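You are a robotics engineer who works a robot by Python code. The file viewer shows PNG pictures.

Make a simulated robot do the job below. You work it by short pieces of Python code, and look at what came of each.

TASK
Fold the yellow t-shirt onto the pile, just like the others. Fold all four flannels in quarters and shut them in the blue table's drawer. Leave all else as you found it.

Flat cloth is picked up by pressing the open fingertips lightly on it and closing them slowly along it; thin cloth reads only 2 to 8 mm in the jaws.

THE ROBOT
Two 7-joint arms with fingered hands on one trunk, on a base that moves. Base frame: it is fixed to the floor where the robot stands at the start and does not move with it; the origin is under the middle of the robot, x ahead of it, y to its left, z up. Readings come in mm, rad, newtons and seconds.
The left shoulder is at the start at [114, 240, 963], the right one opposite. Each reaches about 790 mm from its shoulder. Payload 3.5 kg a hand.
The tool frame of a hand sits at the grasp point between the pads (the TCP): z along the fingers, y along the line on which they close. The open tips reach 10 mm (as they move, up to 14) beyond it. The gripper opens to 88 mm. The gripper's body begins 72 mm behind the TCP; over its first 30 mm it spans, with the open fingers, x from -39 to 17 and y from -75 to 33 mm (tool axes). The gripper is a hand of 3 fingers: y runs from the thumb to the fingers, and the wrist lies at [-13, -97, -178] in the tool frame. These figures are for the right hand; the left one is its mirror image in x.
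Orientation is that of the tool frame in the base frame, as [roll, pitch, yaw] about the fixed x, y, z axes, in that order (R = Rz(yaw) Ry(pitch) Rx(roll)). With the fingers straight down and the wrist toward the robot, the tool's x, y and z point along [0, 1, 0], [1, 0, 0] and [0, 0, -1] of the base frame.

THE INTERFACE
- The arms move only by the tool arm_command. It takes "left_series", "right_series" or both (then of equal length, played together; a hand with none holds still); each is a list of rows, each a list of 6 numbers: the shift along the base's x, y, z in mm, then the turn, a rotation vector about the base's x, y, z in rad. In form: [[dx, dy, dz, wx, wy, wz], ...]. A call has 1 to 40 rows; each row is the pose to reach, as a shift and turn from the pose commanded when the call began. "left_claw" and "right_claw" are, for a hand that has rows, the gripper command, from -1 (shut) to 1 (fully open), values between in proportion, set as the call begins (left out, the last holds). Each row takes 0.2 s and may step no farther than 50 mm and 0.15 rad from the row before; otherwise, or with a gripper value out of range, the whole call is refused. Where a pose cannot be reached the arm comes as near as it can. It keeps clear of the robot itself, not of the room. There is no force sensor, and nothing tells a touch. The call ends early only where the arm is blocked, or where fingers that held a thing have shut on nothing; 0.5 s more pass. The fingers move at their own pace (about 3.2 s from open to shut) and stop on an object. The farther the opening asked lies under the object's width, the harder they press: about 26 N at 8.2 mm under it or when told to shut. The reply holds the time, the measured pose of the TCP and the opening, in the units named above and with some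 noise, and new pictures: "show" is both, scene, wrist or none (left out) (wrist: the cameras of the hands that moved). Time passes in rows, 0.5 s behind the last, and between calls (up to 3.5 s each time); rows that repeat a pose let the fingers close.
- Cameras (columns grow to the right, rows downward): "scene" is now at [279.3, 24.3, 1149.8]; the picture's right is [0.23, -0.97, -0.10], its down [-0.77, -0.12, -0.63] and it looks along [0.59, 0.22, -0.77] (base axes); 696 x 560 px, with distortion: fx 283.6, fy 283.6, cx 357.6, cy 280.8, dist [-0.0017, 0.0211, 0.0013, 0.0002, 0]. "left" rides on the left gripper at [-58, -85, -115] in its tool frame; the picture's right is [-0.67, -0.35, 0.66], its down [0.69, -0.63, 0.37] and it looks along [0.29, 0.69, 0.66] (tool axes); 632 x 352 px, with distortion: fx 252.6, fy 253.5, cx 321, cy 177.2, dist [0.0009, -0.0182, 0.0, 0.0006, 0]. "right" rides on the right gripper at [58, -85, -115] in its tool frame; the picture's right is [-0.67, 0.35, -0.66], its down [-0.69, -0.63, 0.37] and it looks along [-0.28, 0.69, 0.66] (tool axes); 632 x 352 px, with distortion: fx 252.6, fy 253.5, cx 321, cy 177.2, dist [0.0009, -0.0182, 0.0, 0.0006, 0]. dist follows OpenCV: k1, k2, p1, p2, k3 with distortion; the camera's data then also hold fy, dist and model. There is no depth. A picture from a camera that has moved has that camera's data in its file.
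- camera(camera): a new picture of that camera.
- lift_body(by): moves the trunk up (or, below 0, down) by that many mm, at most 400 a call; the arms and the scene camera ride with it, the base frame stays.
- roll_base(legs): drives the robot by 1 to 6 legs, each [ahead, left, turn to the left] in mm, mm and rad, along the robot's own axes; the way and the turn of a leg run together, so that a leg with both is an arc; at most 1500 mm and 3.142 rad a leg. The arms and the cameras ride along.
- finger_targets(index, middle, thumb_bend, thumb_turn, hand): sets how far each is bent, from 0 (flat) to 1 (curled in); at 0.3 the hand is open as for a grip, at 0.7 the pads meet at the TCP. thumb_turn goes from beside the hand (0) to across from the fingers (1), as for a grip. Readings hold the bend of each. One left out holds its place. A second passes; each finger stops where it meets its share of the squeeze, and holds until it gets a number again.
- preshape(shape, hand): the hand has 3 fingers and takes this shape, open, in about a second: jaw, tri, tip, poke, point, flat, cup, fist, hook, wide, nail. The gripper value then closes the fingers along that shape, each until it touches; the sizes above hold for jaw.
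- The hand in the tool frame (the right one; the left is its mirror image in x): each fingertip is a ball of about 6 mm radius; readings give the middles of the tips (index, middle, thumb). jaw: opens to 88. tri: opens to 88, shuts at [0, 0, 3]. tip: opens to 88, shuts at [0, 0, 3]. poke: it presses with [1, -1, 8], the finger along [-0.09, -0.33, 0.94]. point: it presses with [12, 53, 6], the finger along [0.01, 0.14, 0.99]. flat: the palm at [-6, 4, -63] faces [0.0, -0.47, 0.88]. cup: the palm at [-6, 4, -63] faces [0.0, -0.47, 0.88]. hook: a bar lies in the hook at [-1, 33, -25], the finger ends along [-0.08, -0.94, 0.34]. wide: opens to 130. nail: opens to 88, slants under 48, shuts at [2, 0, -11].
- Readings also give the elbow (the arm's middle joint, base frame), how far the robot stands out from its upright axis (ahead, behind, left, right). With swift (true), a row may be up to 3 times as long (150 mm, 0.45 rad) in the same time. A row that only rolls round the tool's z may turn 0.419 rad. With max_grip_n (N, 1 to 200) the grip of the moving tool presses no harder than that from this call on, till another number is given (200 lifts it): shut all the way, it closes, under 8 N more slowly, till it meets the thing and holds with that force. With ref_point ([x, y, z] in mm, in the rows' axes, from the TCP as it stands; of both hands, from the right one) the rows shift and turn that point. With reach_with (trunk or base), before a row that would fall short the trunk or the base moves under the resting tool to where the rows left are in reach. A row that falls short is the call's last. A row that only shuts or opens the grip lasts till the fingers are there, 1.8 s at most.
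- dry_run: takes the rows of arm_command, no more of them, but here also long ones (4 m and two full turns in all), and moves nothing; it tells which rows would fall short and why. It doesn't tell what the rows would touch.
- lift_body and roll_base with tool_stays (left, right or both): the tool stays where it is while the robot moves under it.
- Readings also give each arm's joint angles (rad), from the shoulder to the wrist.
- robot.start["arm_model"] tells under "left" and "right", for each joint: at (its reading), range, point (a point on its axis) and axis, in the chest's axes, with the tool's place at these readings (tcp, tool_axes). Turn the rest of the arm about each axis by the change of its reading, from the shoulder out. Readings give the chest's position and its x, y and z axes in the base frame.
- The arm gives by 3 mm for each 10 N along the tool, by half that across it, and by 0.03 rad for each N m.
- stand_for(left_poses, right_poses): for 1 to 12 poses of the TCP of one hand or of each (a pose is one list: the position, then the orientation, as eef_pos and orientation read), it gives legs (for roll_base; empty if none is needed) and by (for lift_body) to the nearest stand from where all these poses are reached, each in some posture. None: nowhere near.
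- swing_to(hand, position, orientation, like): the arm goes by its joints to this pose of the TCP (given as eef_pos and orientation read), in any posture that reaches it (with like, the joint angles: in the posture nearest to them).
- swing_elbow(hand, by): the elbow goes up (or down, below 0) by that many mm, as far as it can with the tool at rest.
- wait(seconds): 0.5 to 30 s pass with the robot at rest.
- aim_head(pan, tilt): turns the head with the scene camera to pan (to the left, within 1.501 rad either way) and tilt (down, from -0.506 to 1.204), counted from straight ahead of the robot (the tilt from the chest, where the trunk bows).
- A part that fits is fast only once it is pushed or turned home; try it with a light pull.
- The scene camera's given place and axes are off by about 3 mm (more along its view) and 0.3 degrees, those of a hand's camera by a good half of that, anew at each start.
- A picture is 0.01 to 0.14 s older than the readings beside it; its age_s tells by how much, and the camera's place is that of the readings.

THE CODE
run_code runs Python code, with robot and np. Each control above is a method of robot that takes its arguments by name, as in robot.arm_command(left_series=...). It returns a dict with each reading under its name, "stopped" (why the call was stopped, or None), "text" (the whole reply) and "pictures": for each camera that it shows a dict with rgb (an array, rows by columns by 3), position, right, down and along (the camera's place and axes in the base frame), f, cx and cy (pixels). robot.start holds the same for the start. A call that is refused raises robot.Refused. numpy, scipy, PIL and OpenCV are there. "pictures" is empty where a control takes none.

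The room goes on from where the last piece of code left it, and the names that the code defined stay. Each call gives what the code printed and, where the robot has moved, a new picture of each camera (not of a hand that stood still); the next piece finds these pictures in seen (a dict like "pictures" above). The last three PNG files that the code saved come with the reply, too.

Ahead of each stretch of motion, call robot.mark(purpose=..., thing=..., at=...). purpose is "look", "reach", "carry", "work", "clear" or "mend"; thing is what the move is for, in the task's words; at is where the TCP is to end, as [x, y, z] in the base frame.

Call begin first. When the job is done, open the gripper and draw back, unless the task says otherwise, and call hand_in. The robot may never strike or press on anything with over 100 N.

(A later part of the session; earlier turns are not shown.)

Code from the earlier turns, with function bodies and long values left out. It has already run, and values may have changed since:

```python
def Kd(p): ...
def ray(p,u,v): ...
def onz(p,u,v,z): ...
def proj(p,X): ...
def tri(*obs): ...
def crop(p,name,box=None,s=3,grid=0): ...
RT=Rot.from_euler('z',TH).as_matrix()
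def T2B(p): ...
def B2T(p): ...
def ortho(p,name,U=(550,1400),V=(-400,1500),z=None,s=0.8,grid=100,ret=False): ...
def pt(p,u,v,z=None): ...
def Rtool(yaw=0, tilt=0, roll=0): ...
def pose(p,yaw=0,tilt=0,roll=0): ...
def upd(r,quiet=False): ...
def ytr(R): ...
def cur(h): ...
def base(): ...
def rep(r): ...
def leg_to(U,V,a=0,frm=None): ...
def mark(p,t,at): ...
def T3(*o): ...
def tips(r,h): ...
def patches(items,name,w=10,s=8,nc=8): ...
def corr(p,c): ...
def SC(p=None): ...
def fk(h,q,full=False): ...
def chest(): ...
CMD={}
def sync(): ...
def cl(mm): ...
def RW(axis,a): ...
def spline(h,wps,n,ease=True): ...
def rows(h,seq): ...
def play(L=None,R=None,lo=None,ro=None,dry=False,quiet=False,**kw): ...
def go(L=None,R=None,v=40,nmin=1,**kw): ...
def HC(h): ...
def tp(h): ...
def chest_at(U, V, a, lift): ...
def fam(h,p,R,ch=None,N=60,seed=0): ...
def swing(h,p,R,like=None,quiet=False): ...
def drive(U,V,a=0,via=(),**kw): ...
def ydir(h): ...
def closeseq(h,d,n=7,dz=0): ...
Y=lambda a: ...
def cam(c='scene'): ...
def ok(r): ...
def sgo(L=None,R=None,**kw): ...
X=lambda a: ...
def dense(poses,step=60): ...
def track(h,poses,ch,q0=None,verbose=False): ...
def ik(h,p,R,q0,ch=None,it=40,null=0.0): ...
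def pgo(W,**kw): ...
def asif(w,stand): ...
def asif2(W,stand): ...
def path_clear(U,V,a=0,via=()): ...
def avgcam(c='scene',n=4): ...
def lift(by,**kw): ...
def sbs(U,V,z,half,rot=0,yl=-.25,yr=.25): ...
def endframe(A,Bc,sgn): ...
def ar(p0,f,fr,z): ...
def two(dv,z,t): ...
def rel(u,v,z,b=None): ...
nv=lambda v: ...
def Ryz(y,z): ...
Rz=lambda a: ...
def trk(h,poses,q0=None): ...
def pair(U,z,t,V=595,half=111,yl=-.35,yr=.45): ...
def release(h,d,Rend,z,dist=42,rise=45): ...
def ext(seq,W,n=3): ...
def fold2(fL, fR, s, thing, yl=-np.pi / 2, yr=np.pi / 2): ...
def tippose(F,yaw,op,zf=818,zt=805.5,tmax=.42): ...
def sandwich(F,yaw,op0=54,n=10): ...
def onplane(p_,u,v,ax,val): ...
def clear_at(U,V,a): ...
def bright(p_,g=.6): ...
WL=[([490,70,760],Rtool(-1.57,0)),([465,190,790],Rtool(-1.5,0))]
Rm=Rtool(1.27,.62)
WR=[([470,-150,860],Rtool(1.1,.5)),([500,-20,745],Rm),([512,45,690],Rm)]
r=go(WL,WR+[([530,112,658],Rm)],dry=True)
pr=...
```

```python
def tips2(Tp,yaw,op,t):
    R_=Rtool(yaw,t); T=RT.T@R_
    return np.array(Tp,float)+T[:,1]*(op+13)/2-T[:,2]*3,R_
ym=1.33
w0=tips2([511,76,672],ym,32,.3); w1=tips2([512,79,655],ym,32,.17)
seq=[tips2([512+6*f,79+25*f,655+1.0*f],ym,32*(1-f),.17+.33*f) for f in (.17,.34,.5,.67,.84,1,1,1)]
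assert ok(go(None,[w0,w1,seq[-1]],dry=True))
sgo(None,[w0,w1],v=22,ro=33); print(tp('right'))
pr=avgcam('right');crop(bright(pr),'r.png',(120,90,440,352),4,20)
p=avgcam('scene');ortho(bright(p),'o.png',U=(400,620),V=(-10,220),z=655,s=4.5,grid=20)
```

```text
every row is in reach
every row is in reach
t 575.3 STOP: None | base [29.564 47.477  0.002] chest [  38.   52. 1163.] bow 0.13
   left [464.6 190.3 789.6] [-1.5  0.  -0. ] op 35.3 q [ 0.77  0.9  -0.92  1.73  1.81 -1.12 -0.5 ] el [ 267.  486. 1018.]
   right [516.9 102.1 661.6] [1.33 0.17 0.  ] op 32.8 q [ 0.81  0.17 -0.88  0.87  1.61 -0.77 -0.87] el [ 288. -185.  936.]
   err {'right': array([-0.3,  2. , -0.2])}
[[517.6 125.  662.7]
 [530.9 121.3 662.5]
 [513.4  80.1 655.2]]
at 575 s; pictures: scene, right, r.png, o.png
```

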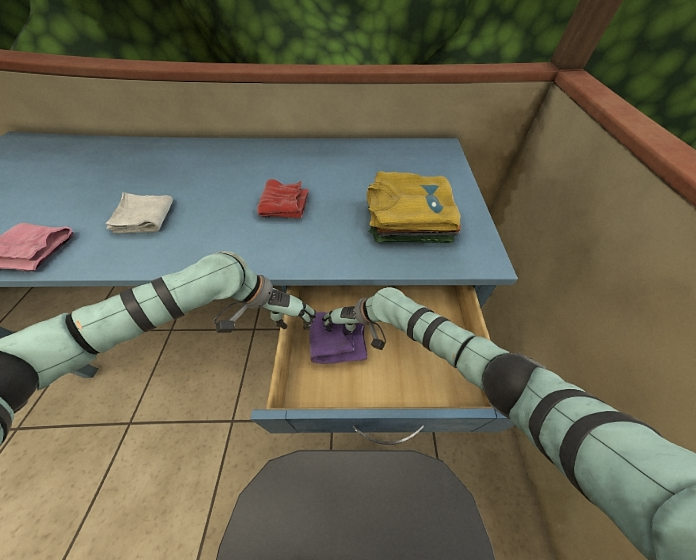

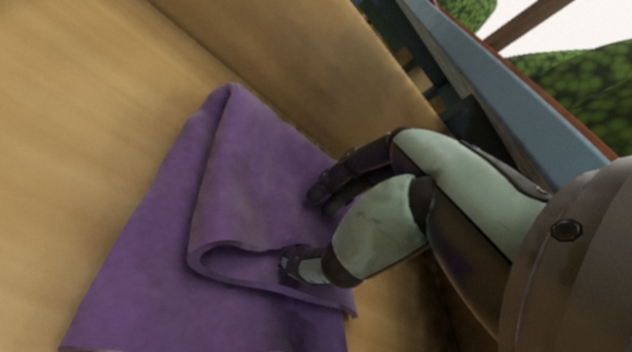

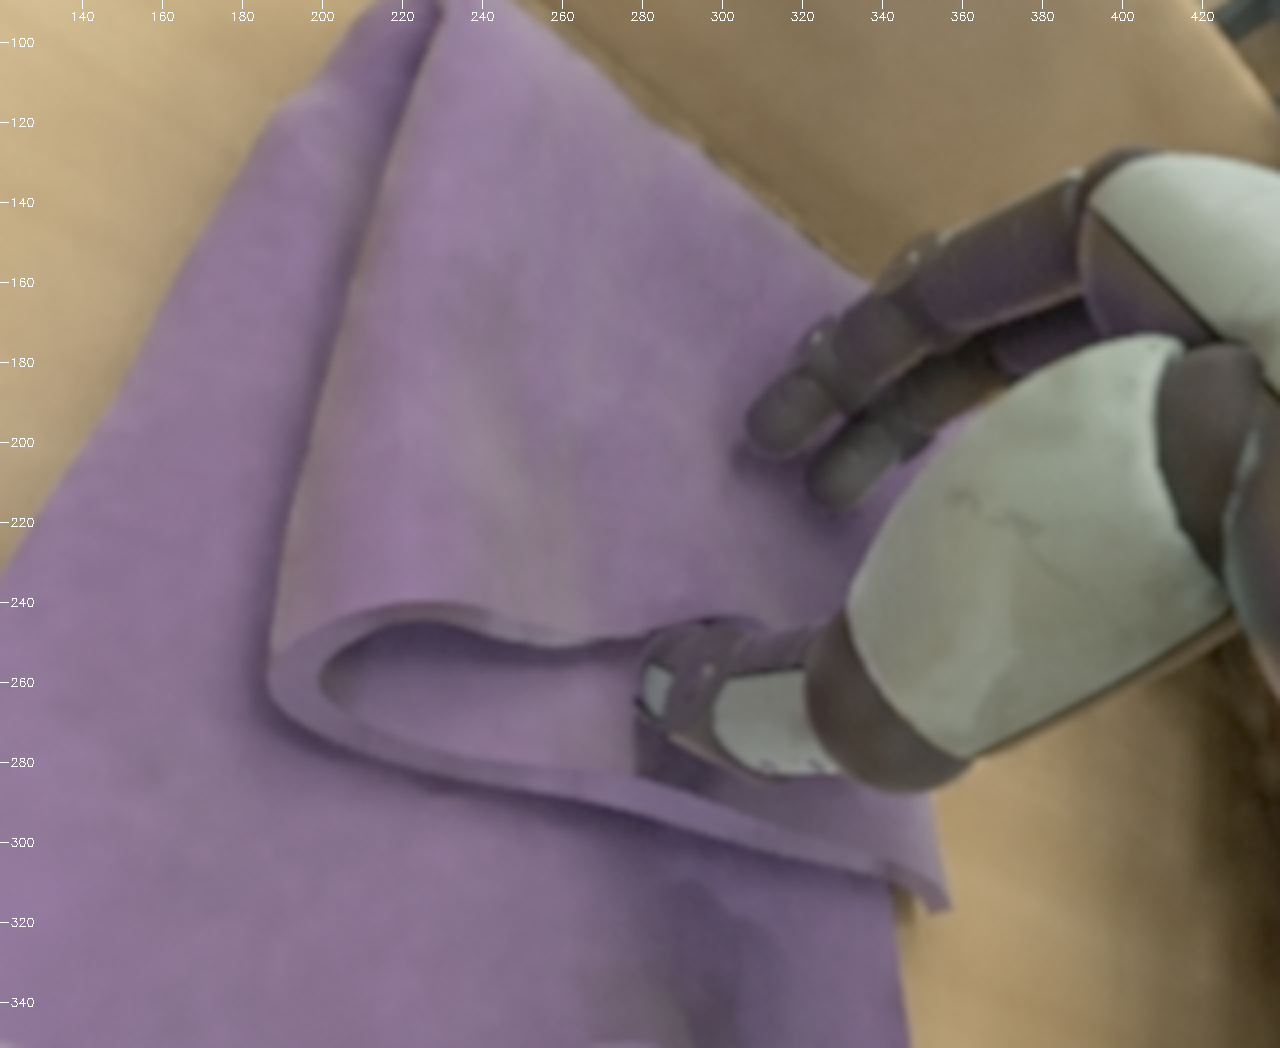

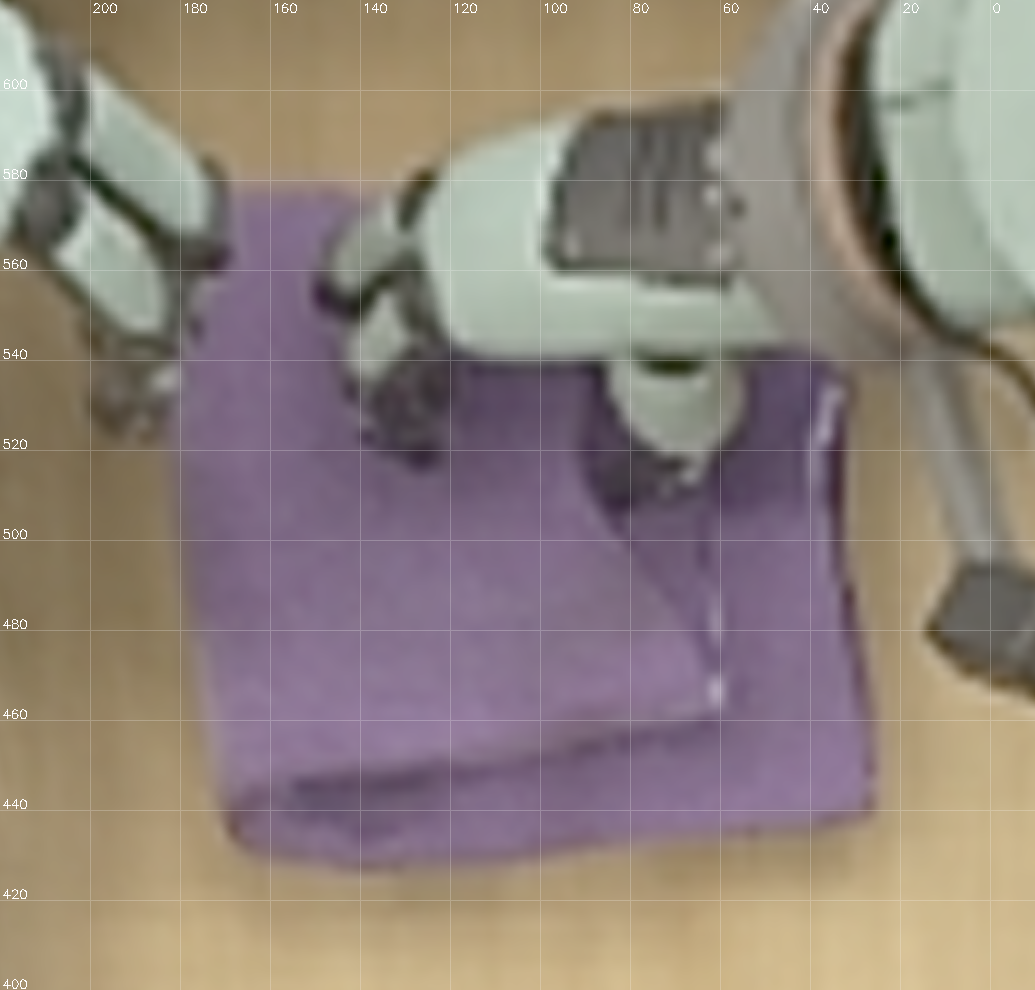

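```python
seq=[tips2([512+6*f,78+24*f,652+2.0*f],ym,32*(1-f),.14+.36*f) for f in (.12,.3,.5,.67,.84,1,1,1)]
play(None,seq,ro=0,max_grip_n=10); print(tp('right'))
pR,RR=CMD['right']
go(None,[(pR+[-2,-8,16],RR)],v=8)
pr=avgcam('right');crop(bright(pr),'r.png',(120,90,440,352),4,20)
p=avgcam('scene');ortho(bright(p),'o.png',U=(400,620),V=(-10,220),z=655,s=4.5,grid=20)
```

```text
t 577.4 STOP: None | base [29.564 47.477  0.002] chest [  38.   52. 1163.] bow 0.13
   left [464.5 190.2 789.6] [-1.5  0.  -0. ] op 35.3 q [ 0.77  0.9  -0.92  1.73  1.81 -1.12 -0.5 ] el [ 267.  486. 1018.]
   right [519.6 107.3 659.9] [ 1.33  0.5  -0.  ] op 0.0 q [ 0.7   0.05 -0.53  0.66  2.02 -0.9  -1.54] el [ 264. -165.  919.]
   err {'right': array([0.6, 1.2, 0.2])}
[[515.3 110.4 657.5]
 [530.9 110.9 655.2]
 [519.2 104.4 653. ]]
t 578.4 STOP: None | base [29.564 47.477  0.002] chest [  38.   52. 1163.] bow 0.13
   left [464.5 190.2 789.7] [-1.5 -0.  -0. ] op 35.3 q [ 0.77  0.9  -0.92  1.73  1.81 -1.12 -0.5 ] el [ 267.  486. 1018.]
   right [516.6  99.  675.5] [ 1.33  0.49 -0.  ] op 0.0 q [ 0.65  0.13 -0.58  0.84  1.96 -0.87 -1.4 ] el [ 254. -188.  911.]
   err {'right': array([-0.4,  0.9, -0.2])}
at 578 s; pictures: scene, right, r.png, o.png
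```

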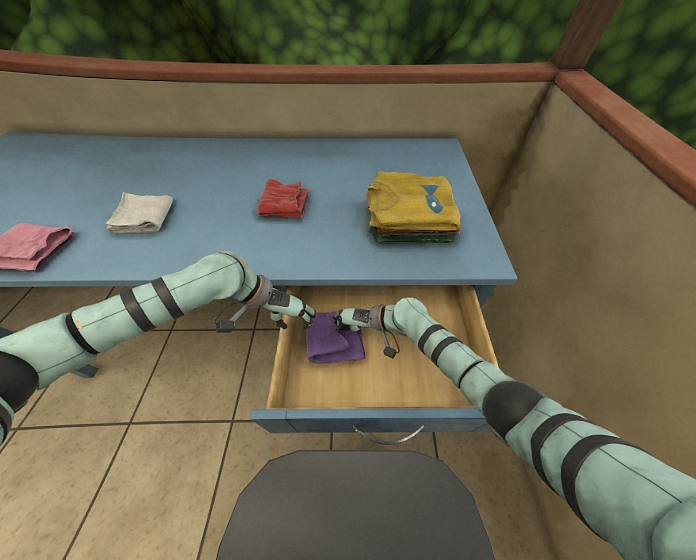

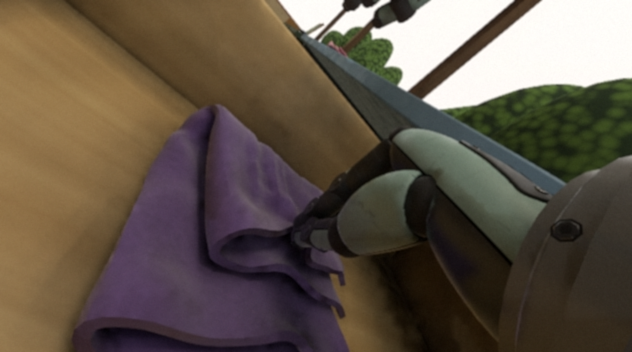

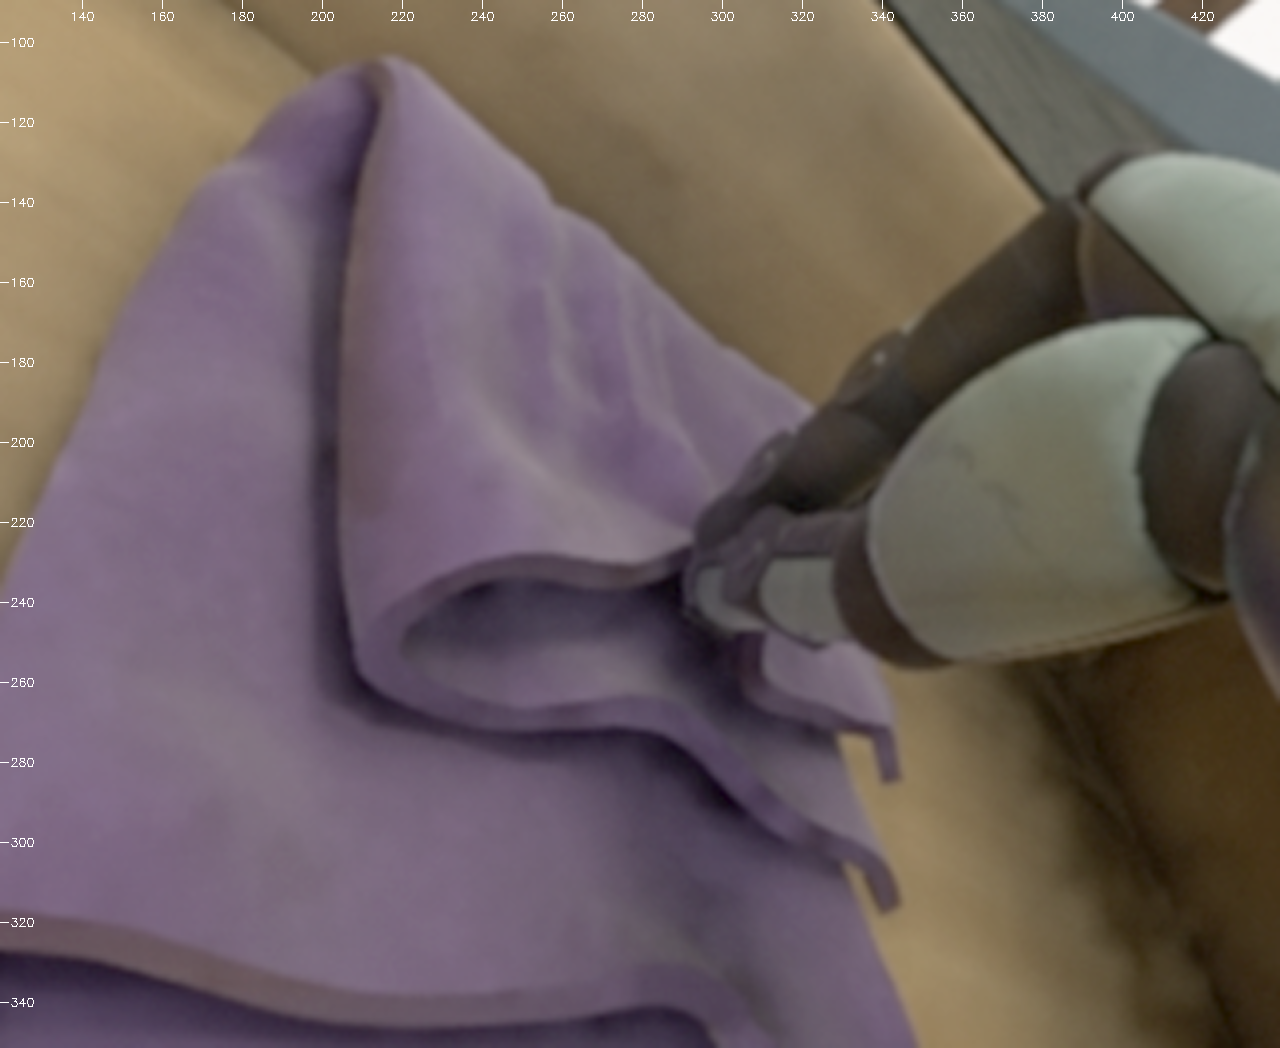

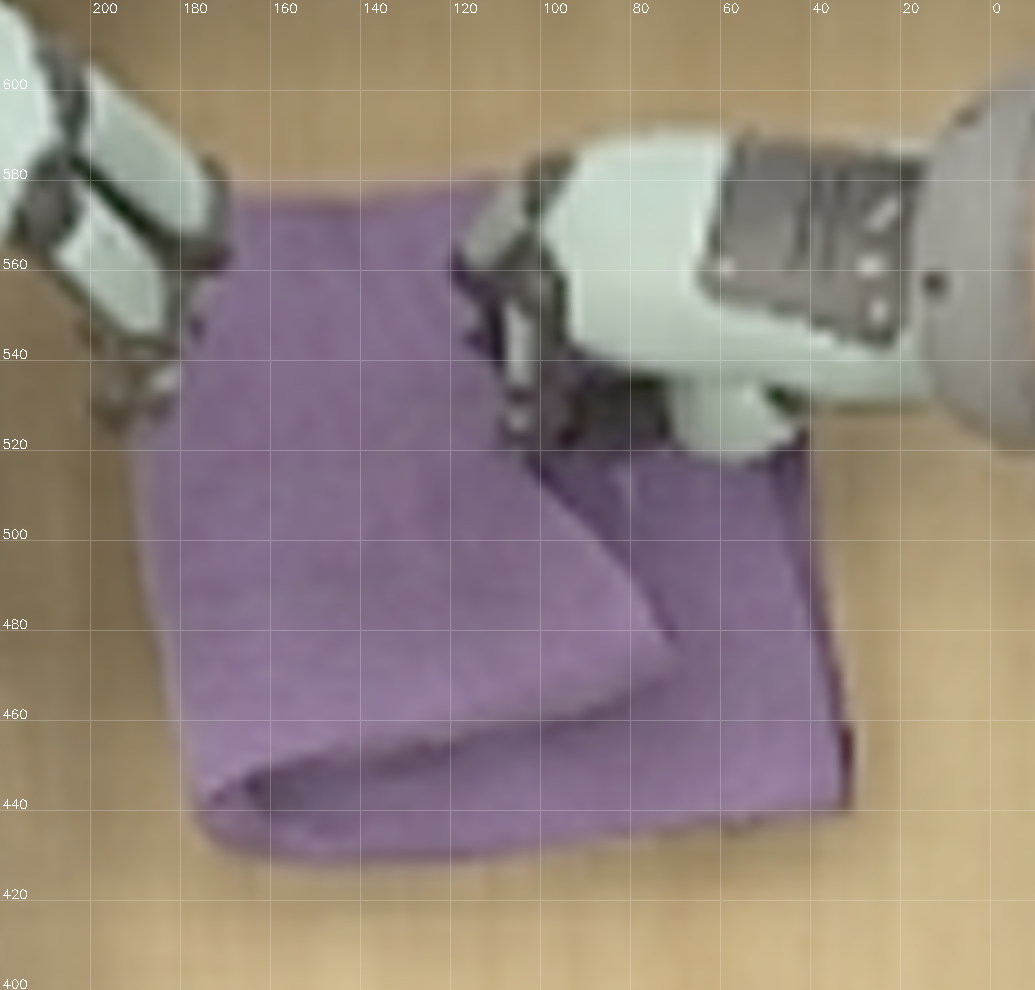

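```python
sgo(None,[([512,80,690],Rtool(1.28,.55)),([505,52,688],Rtool(1.22,.6))],v=9)
pr=avgcam('right');crop(bright(pr),'r.png',(120,90,440,352),4,20)
p=avgcam('scene');ortho(bright(p),'o.png',U=(400,620),V=(-30,200),z=655,s=4.5,grid=20)
```

```text
every row is in reach
t 580.0 STOP: None | base [29.564 47.477  0.002] chest [  37.   52. 1164.] bow 0.13
   left [464.4 190.  789.7] [-1.5 -0.  -0. ] op 35.3 q [ 0.77  0.9  -0.92  1.72  1.81 -1.12 -0.5 ] el [ 267.  486. 1018.]
   right [505.1  53.7 688.2] [ 1.22  0.6  -0.  ] op 0.0 q [ 0.48  0.24 -0.53  1.08  2.03 -0.83 -1.44] el [ 212. -232.  890.]
   err {'right': array([0.1, 1.7, 0.2])}
at 580 s; pictures: scene, right, r.png, o.png
```

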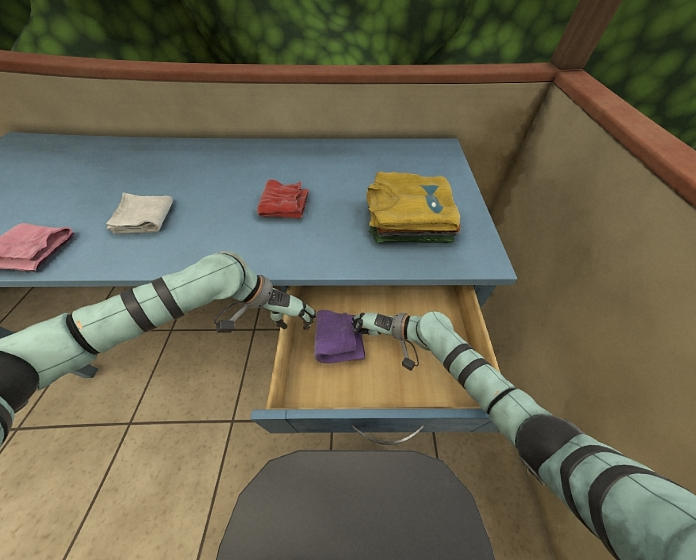

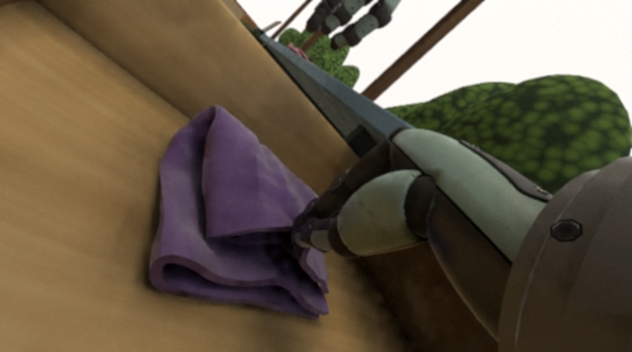

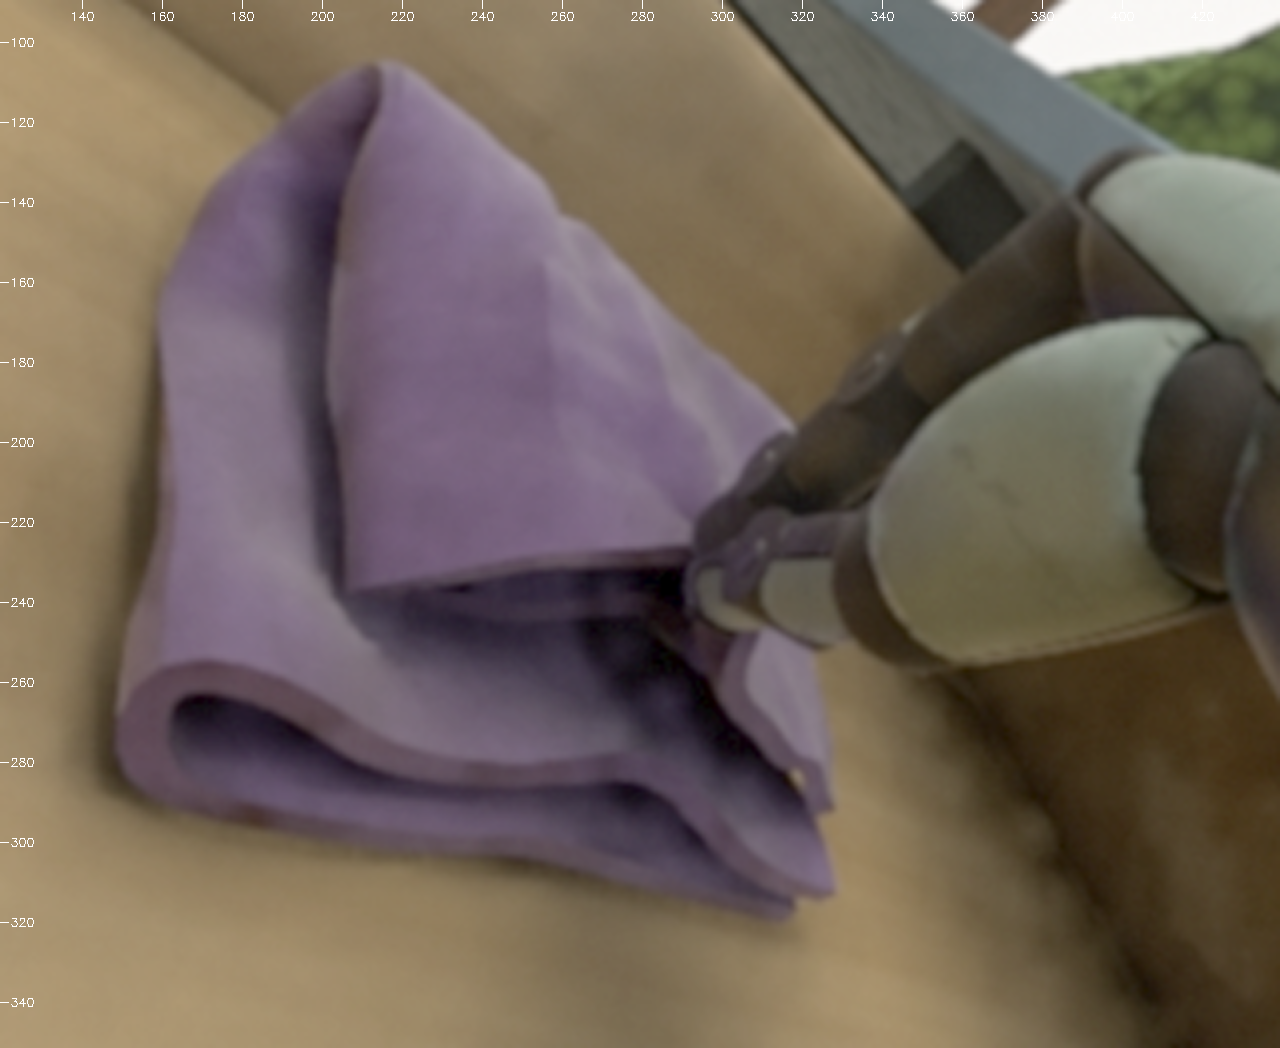

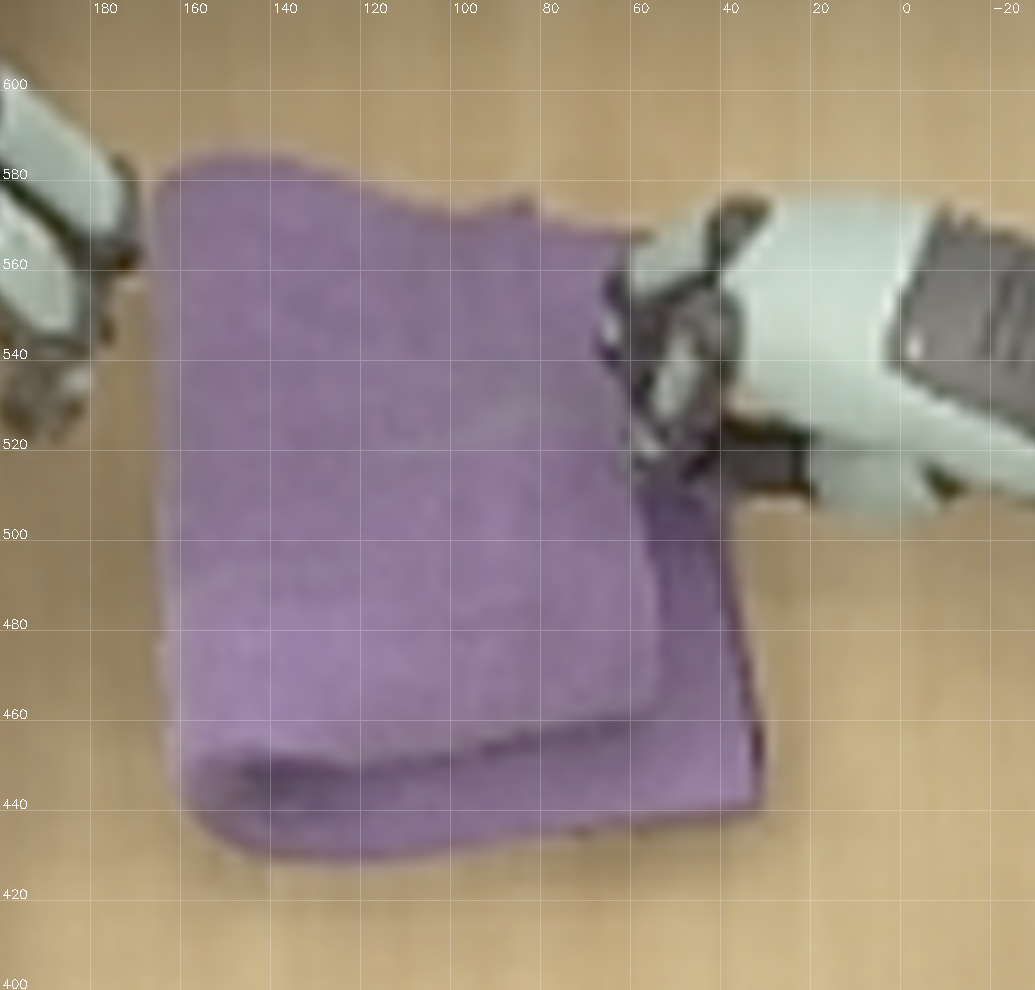

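```python
sgo(None,[([499,48,708],Rtool(1.22,.6)),([496,36,695],Rtool(1.22,.6)),([497,33,668],Rtool(1.22,.62))],v=12)
pr=avgcam('right');crop(bright(pr),'r.png',(120,70,440,332),4,20)
p=avgcam('scene');ortho(bright(p),'o.png',U=(400,620),V=(-30,200),z=655,s=4.5,grid=20)
pl=avgcam('left');crop(bright(pl),'l.png',(250,60,500,300),4,20)
```

```text
every row is in reach
t 581.7 STOP: None | base [29.564 47.477  0.002] chest [  37.   52. 1164.] bow 0.13
   left [464.5 189.9 789.7] [-1.5 -0.  -0. ] op 35.3 q [ 0.77  0.9  -0.92  1.72  1.81 -1.12 -0.5 ] el [ 267.  486. 1018.]
   right [496.5  34.2 668.5] [1.22 0.62 0.  ] op 0.0 q [ 0.45  0.22 -0.46  1.    2.11 -0.92 -1.55] el [ 203. -230.  887.]
   err {'right': array([-0.5,  1.2,  0.5])}
at 582 s; pictures: scene, right, r.png, o.png, l.png
```

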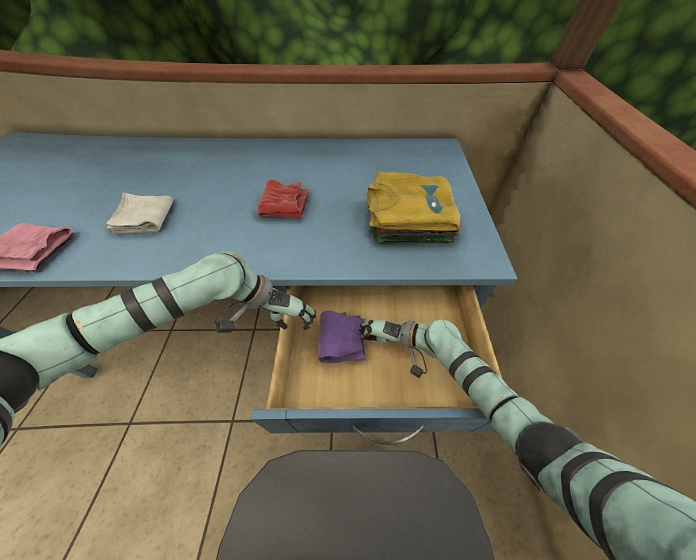

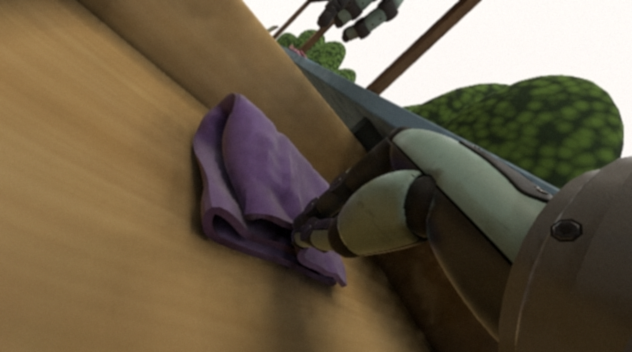

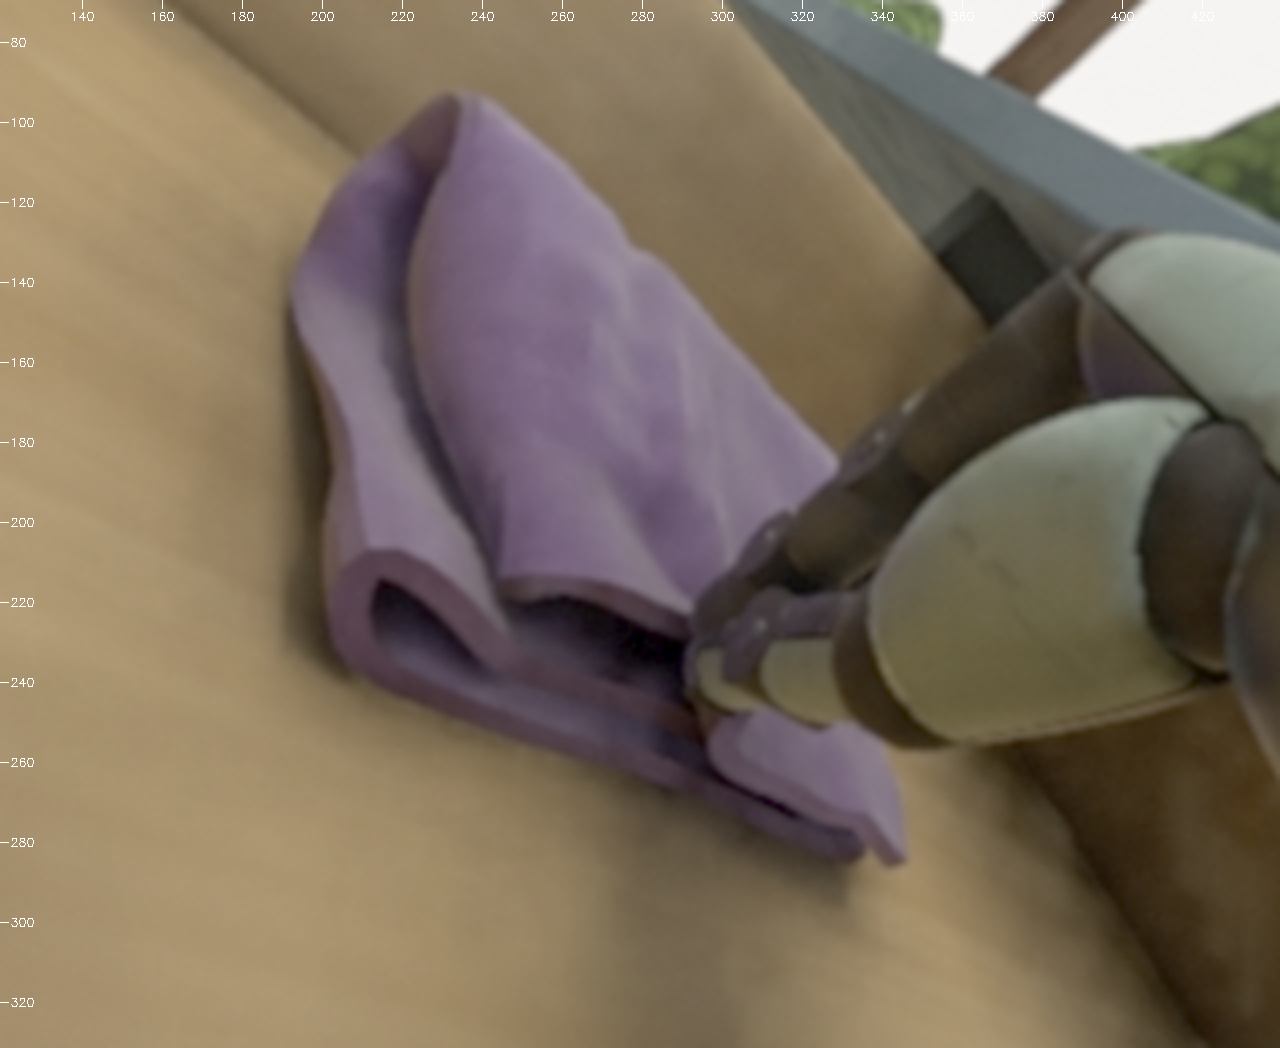

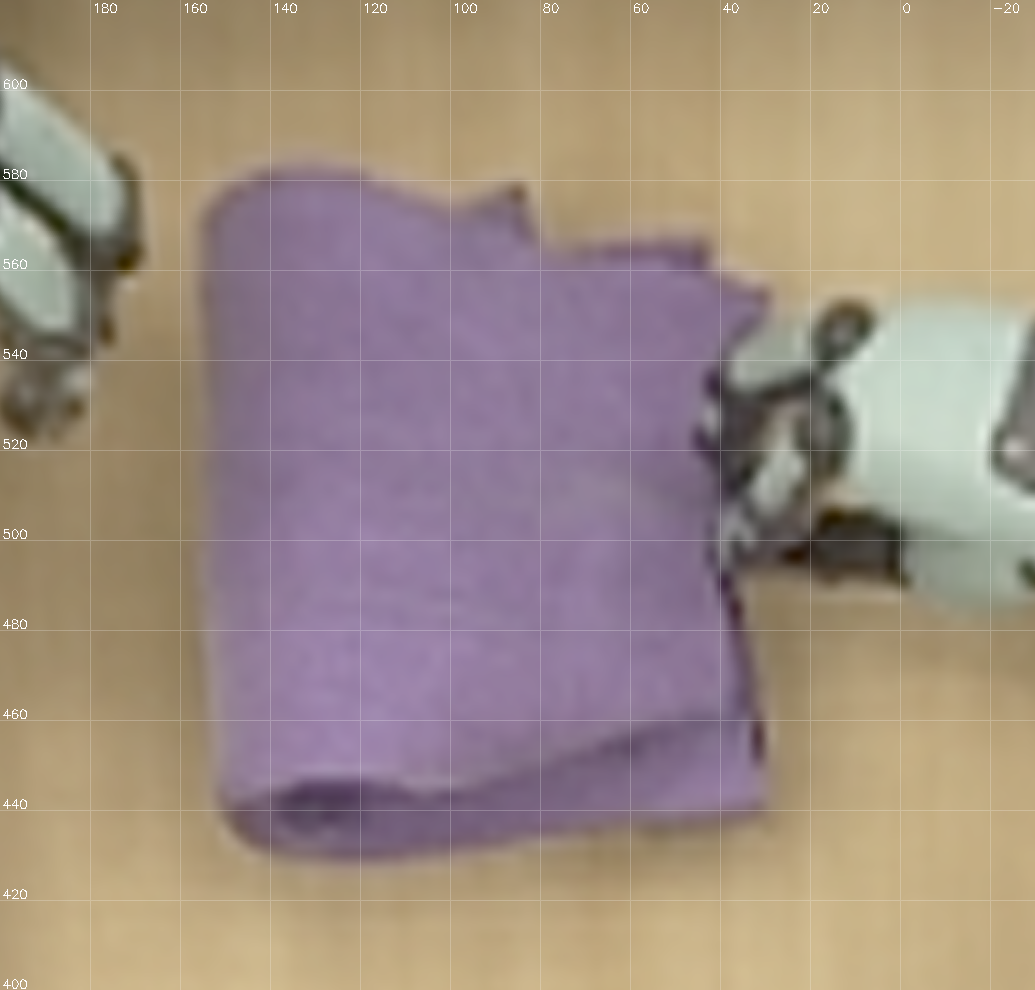

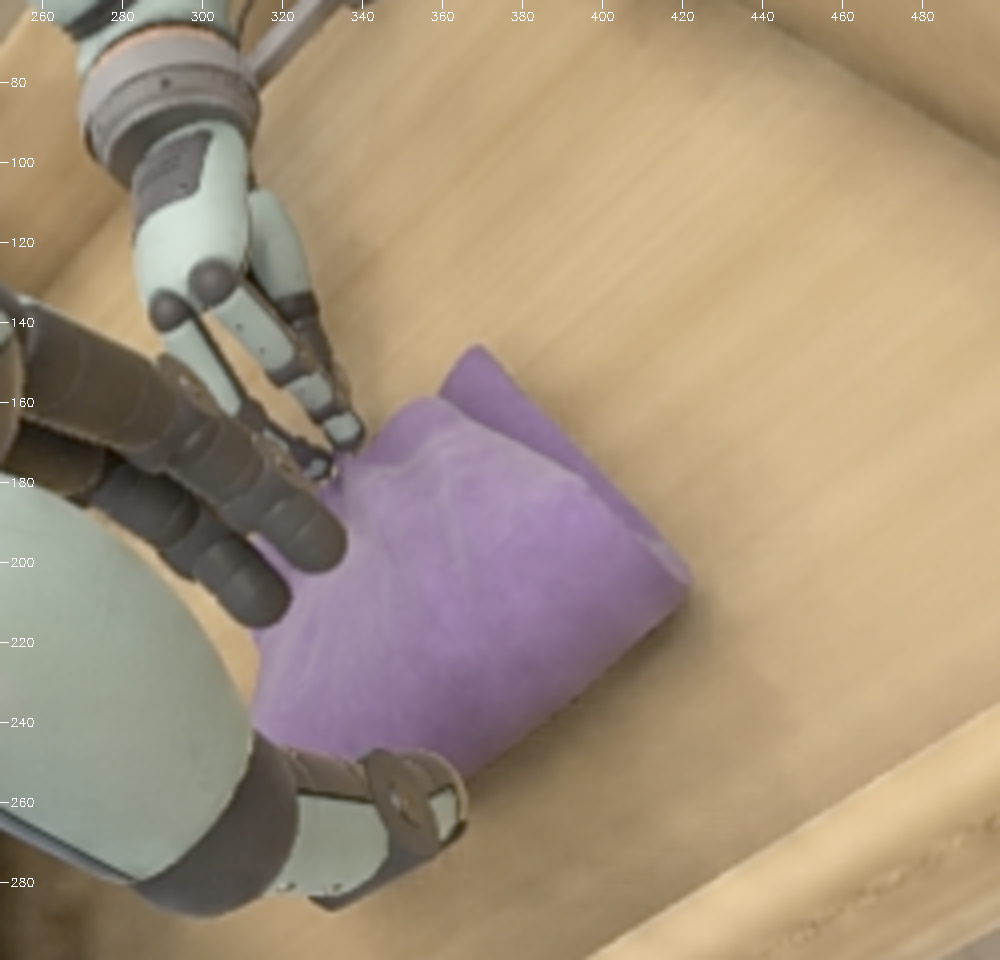

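```python
sgo(None,[([500,50,705],Rtool(1.25,.5)),([506,90,742],Rtool(1.3,.25)),([508,112,750],Rtool(1.33,.1))],v=16)
pr=avgcam('right');crop(bright(pr),'r.png',(60,90,380,352),4,20)
p=avgcam('scene');crop(bright(p),'s.png',(290,280,400,380),9,10)
pl=avgcam('left');crop(bright(pl),'l.png',(250,60,500,300),4,20)
```

```text
every row is in reach
t 584.4 STOP: None | base [29.564 47.477  0.002] chest [  38.   52. 1164.] bow 0.13
   left [464.5 190.3 789.6] [-1.5  0.  -0. ] op 35.3 q [ 0.77  0.9  -0.92  1.73  1.81 -1.12 -0.5 ] el [ 267.  486. 1018.]
   right [508.1 113.4 750. ] [ 1.33  0.1  -0.  ] op 0.0 q [ 0.9   0.32 -0.98  1.28  1.4  -0.94 -0.27] el [ 312. -223.  963.]
   err {'right': array([0.1, 1.4, 0. ])}
at 584 s; pictures: scene, right, r.png, s.png, l.png
```

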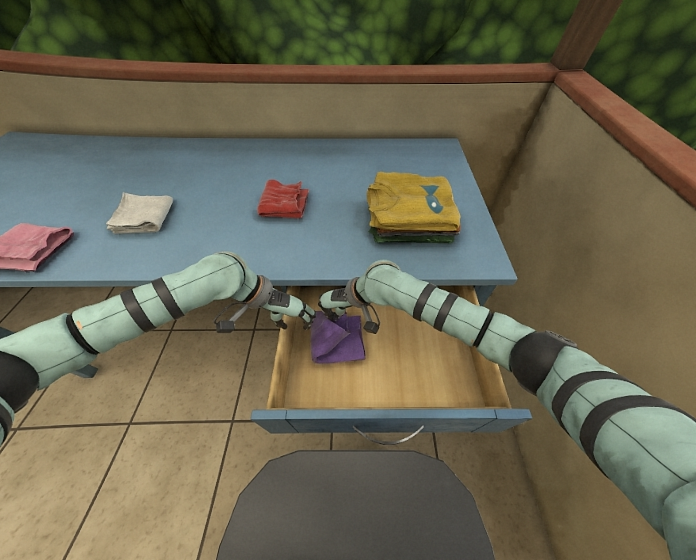

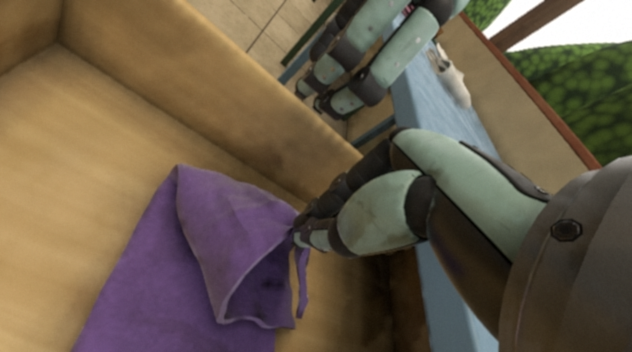

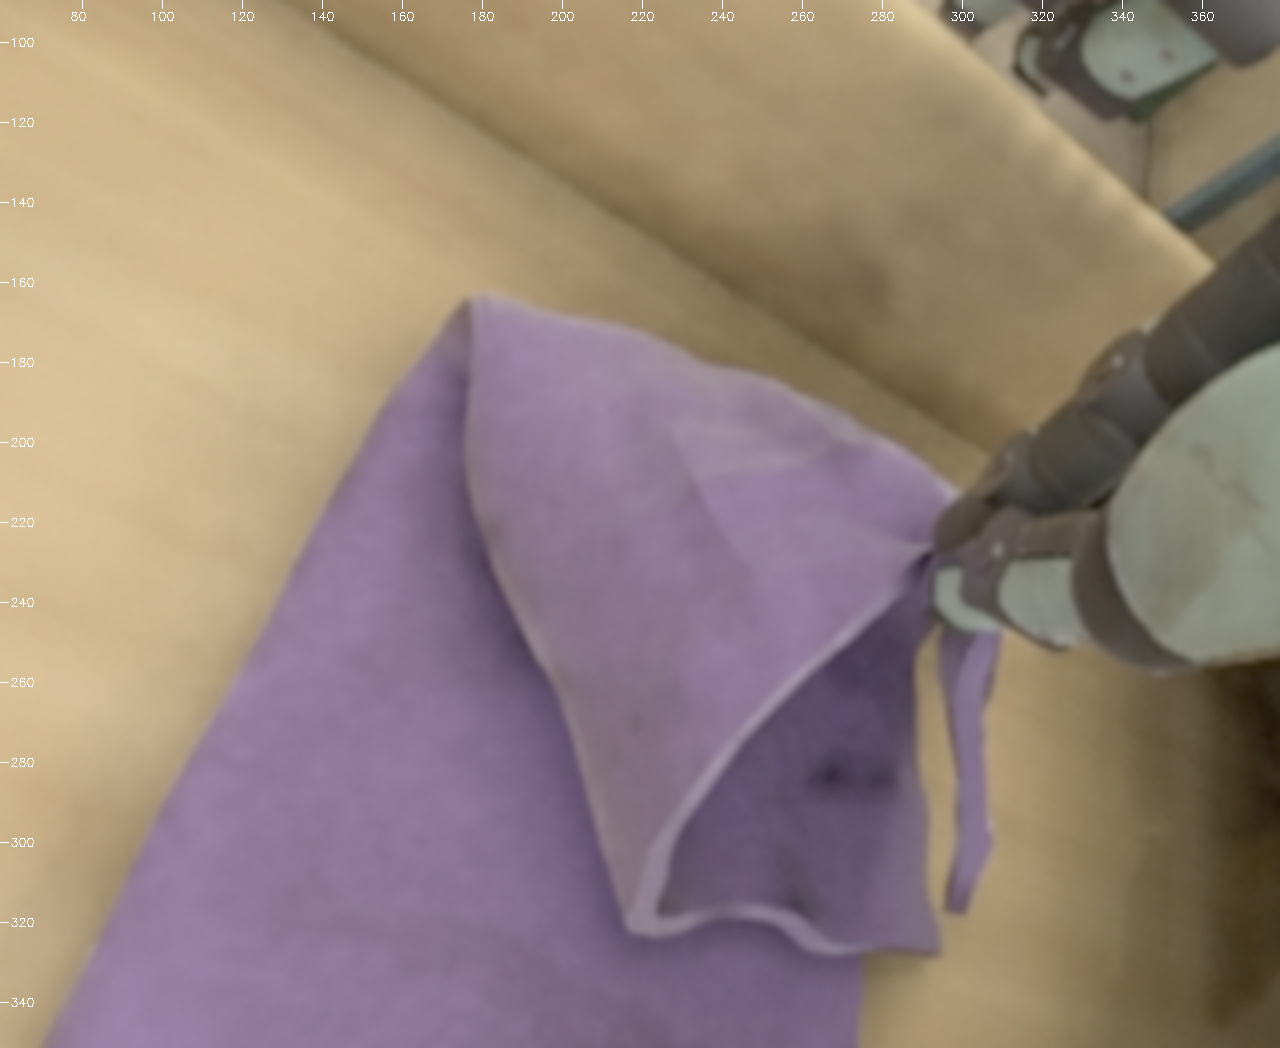

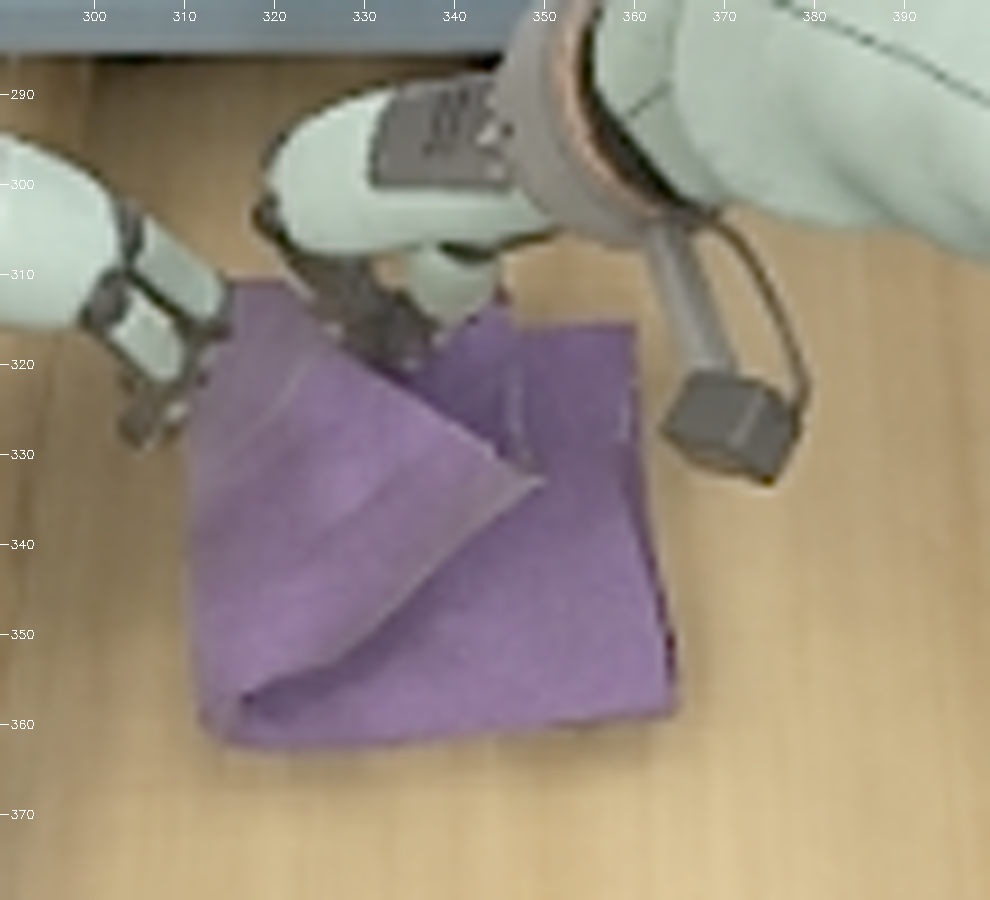

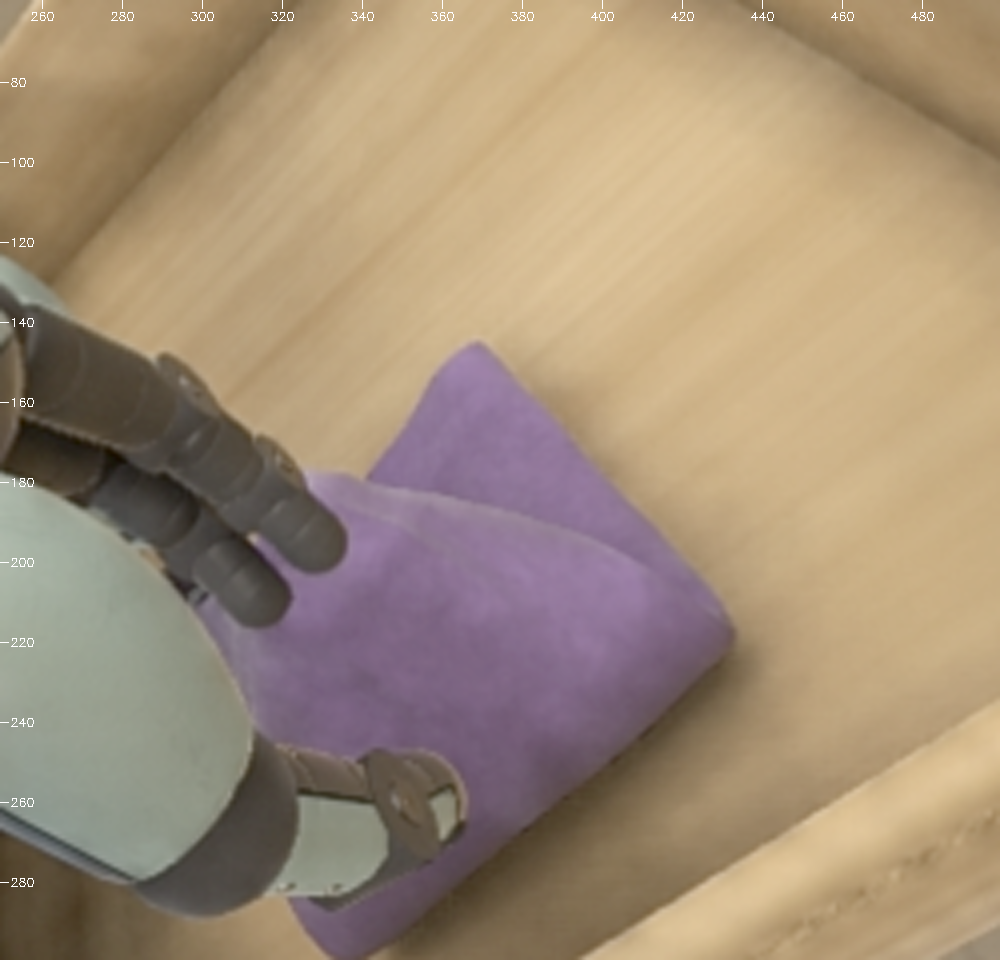

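```python
sgo(None,[([503,98,712],Rtool(1.3,.35)),([503,86,682],Rtool(1.3,.5)),([506,82,667],Rtool(1.3,.55))],v=16,quiet=True)
pR,RR=CMD['right']
play(None,[(pR+[0,0,1.2*i],RR) for i in range(1,6)]+[(pR+[-2,-12,9],RR),(pR+[-3,-26,13],RR),(pR+[-3,-32,15],RR)],ro=40,max_grip_n=15)
pr=avgcam('right');crop(bright(pr),'r.png',(120,90,440,352),4,20)
p=avgcam('scene');ortho(bright(p),'o.png',U=(400,620),V=(-30,200),z=655,s=4.5,grid=20)
```

```text
every row is in reach
t 588.9 STOP: None | base [29.564 47.477  0.002] chest [  37.   52. 1164.] bow 0.13
   left [464.5 190.  789.6] [-1.5 -0.  -0. ] op 35.3 q [ 0.77  0.9  -0.92  1.72  1.81 -1.12 -0.5 ] el [ 267.  486. 1018.]
   right [502.8  51.4 682.6] [1.3  0.55 0.  ] op 37.8 q [ 0.54  0.25 -0.57  1.02  2.04 -0.9  -1.41] el [ 227. -233.  899.]
   err {'right': array([-0.2,  1.4,  0.6])}
at 589 s; pictures: scene, right, r.png, o.png
```

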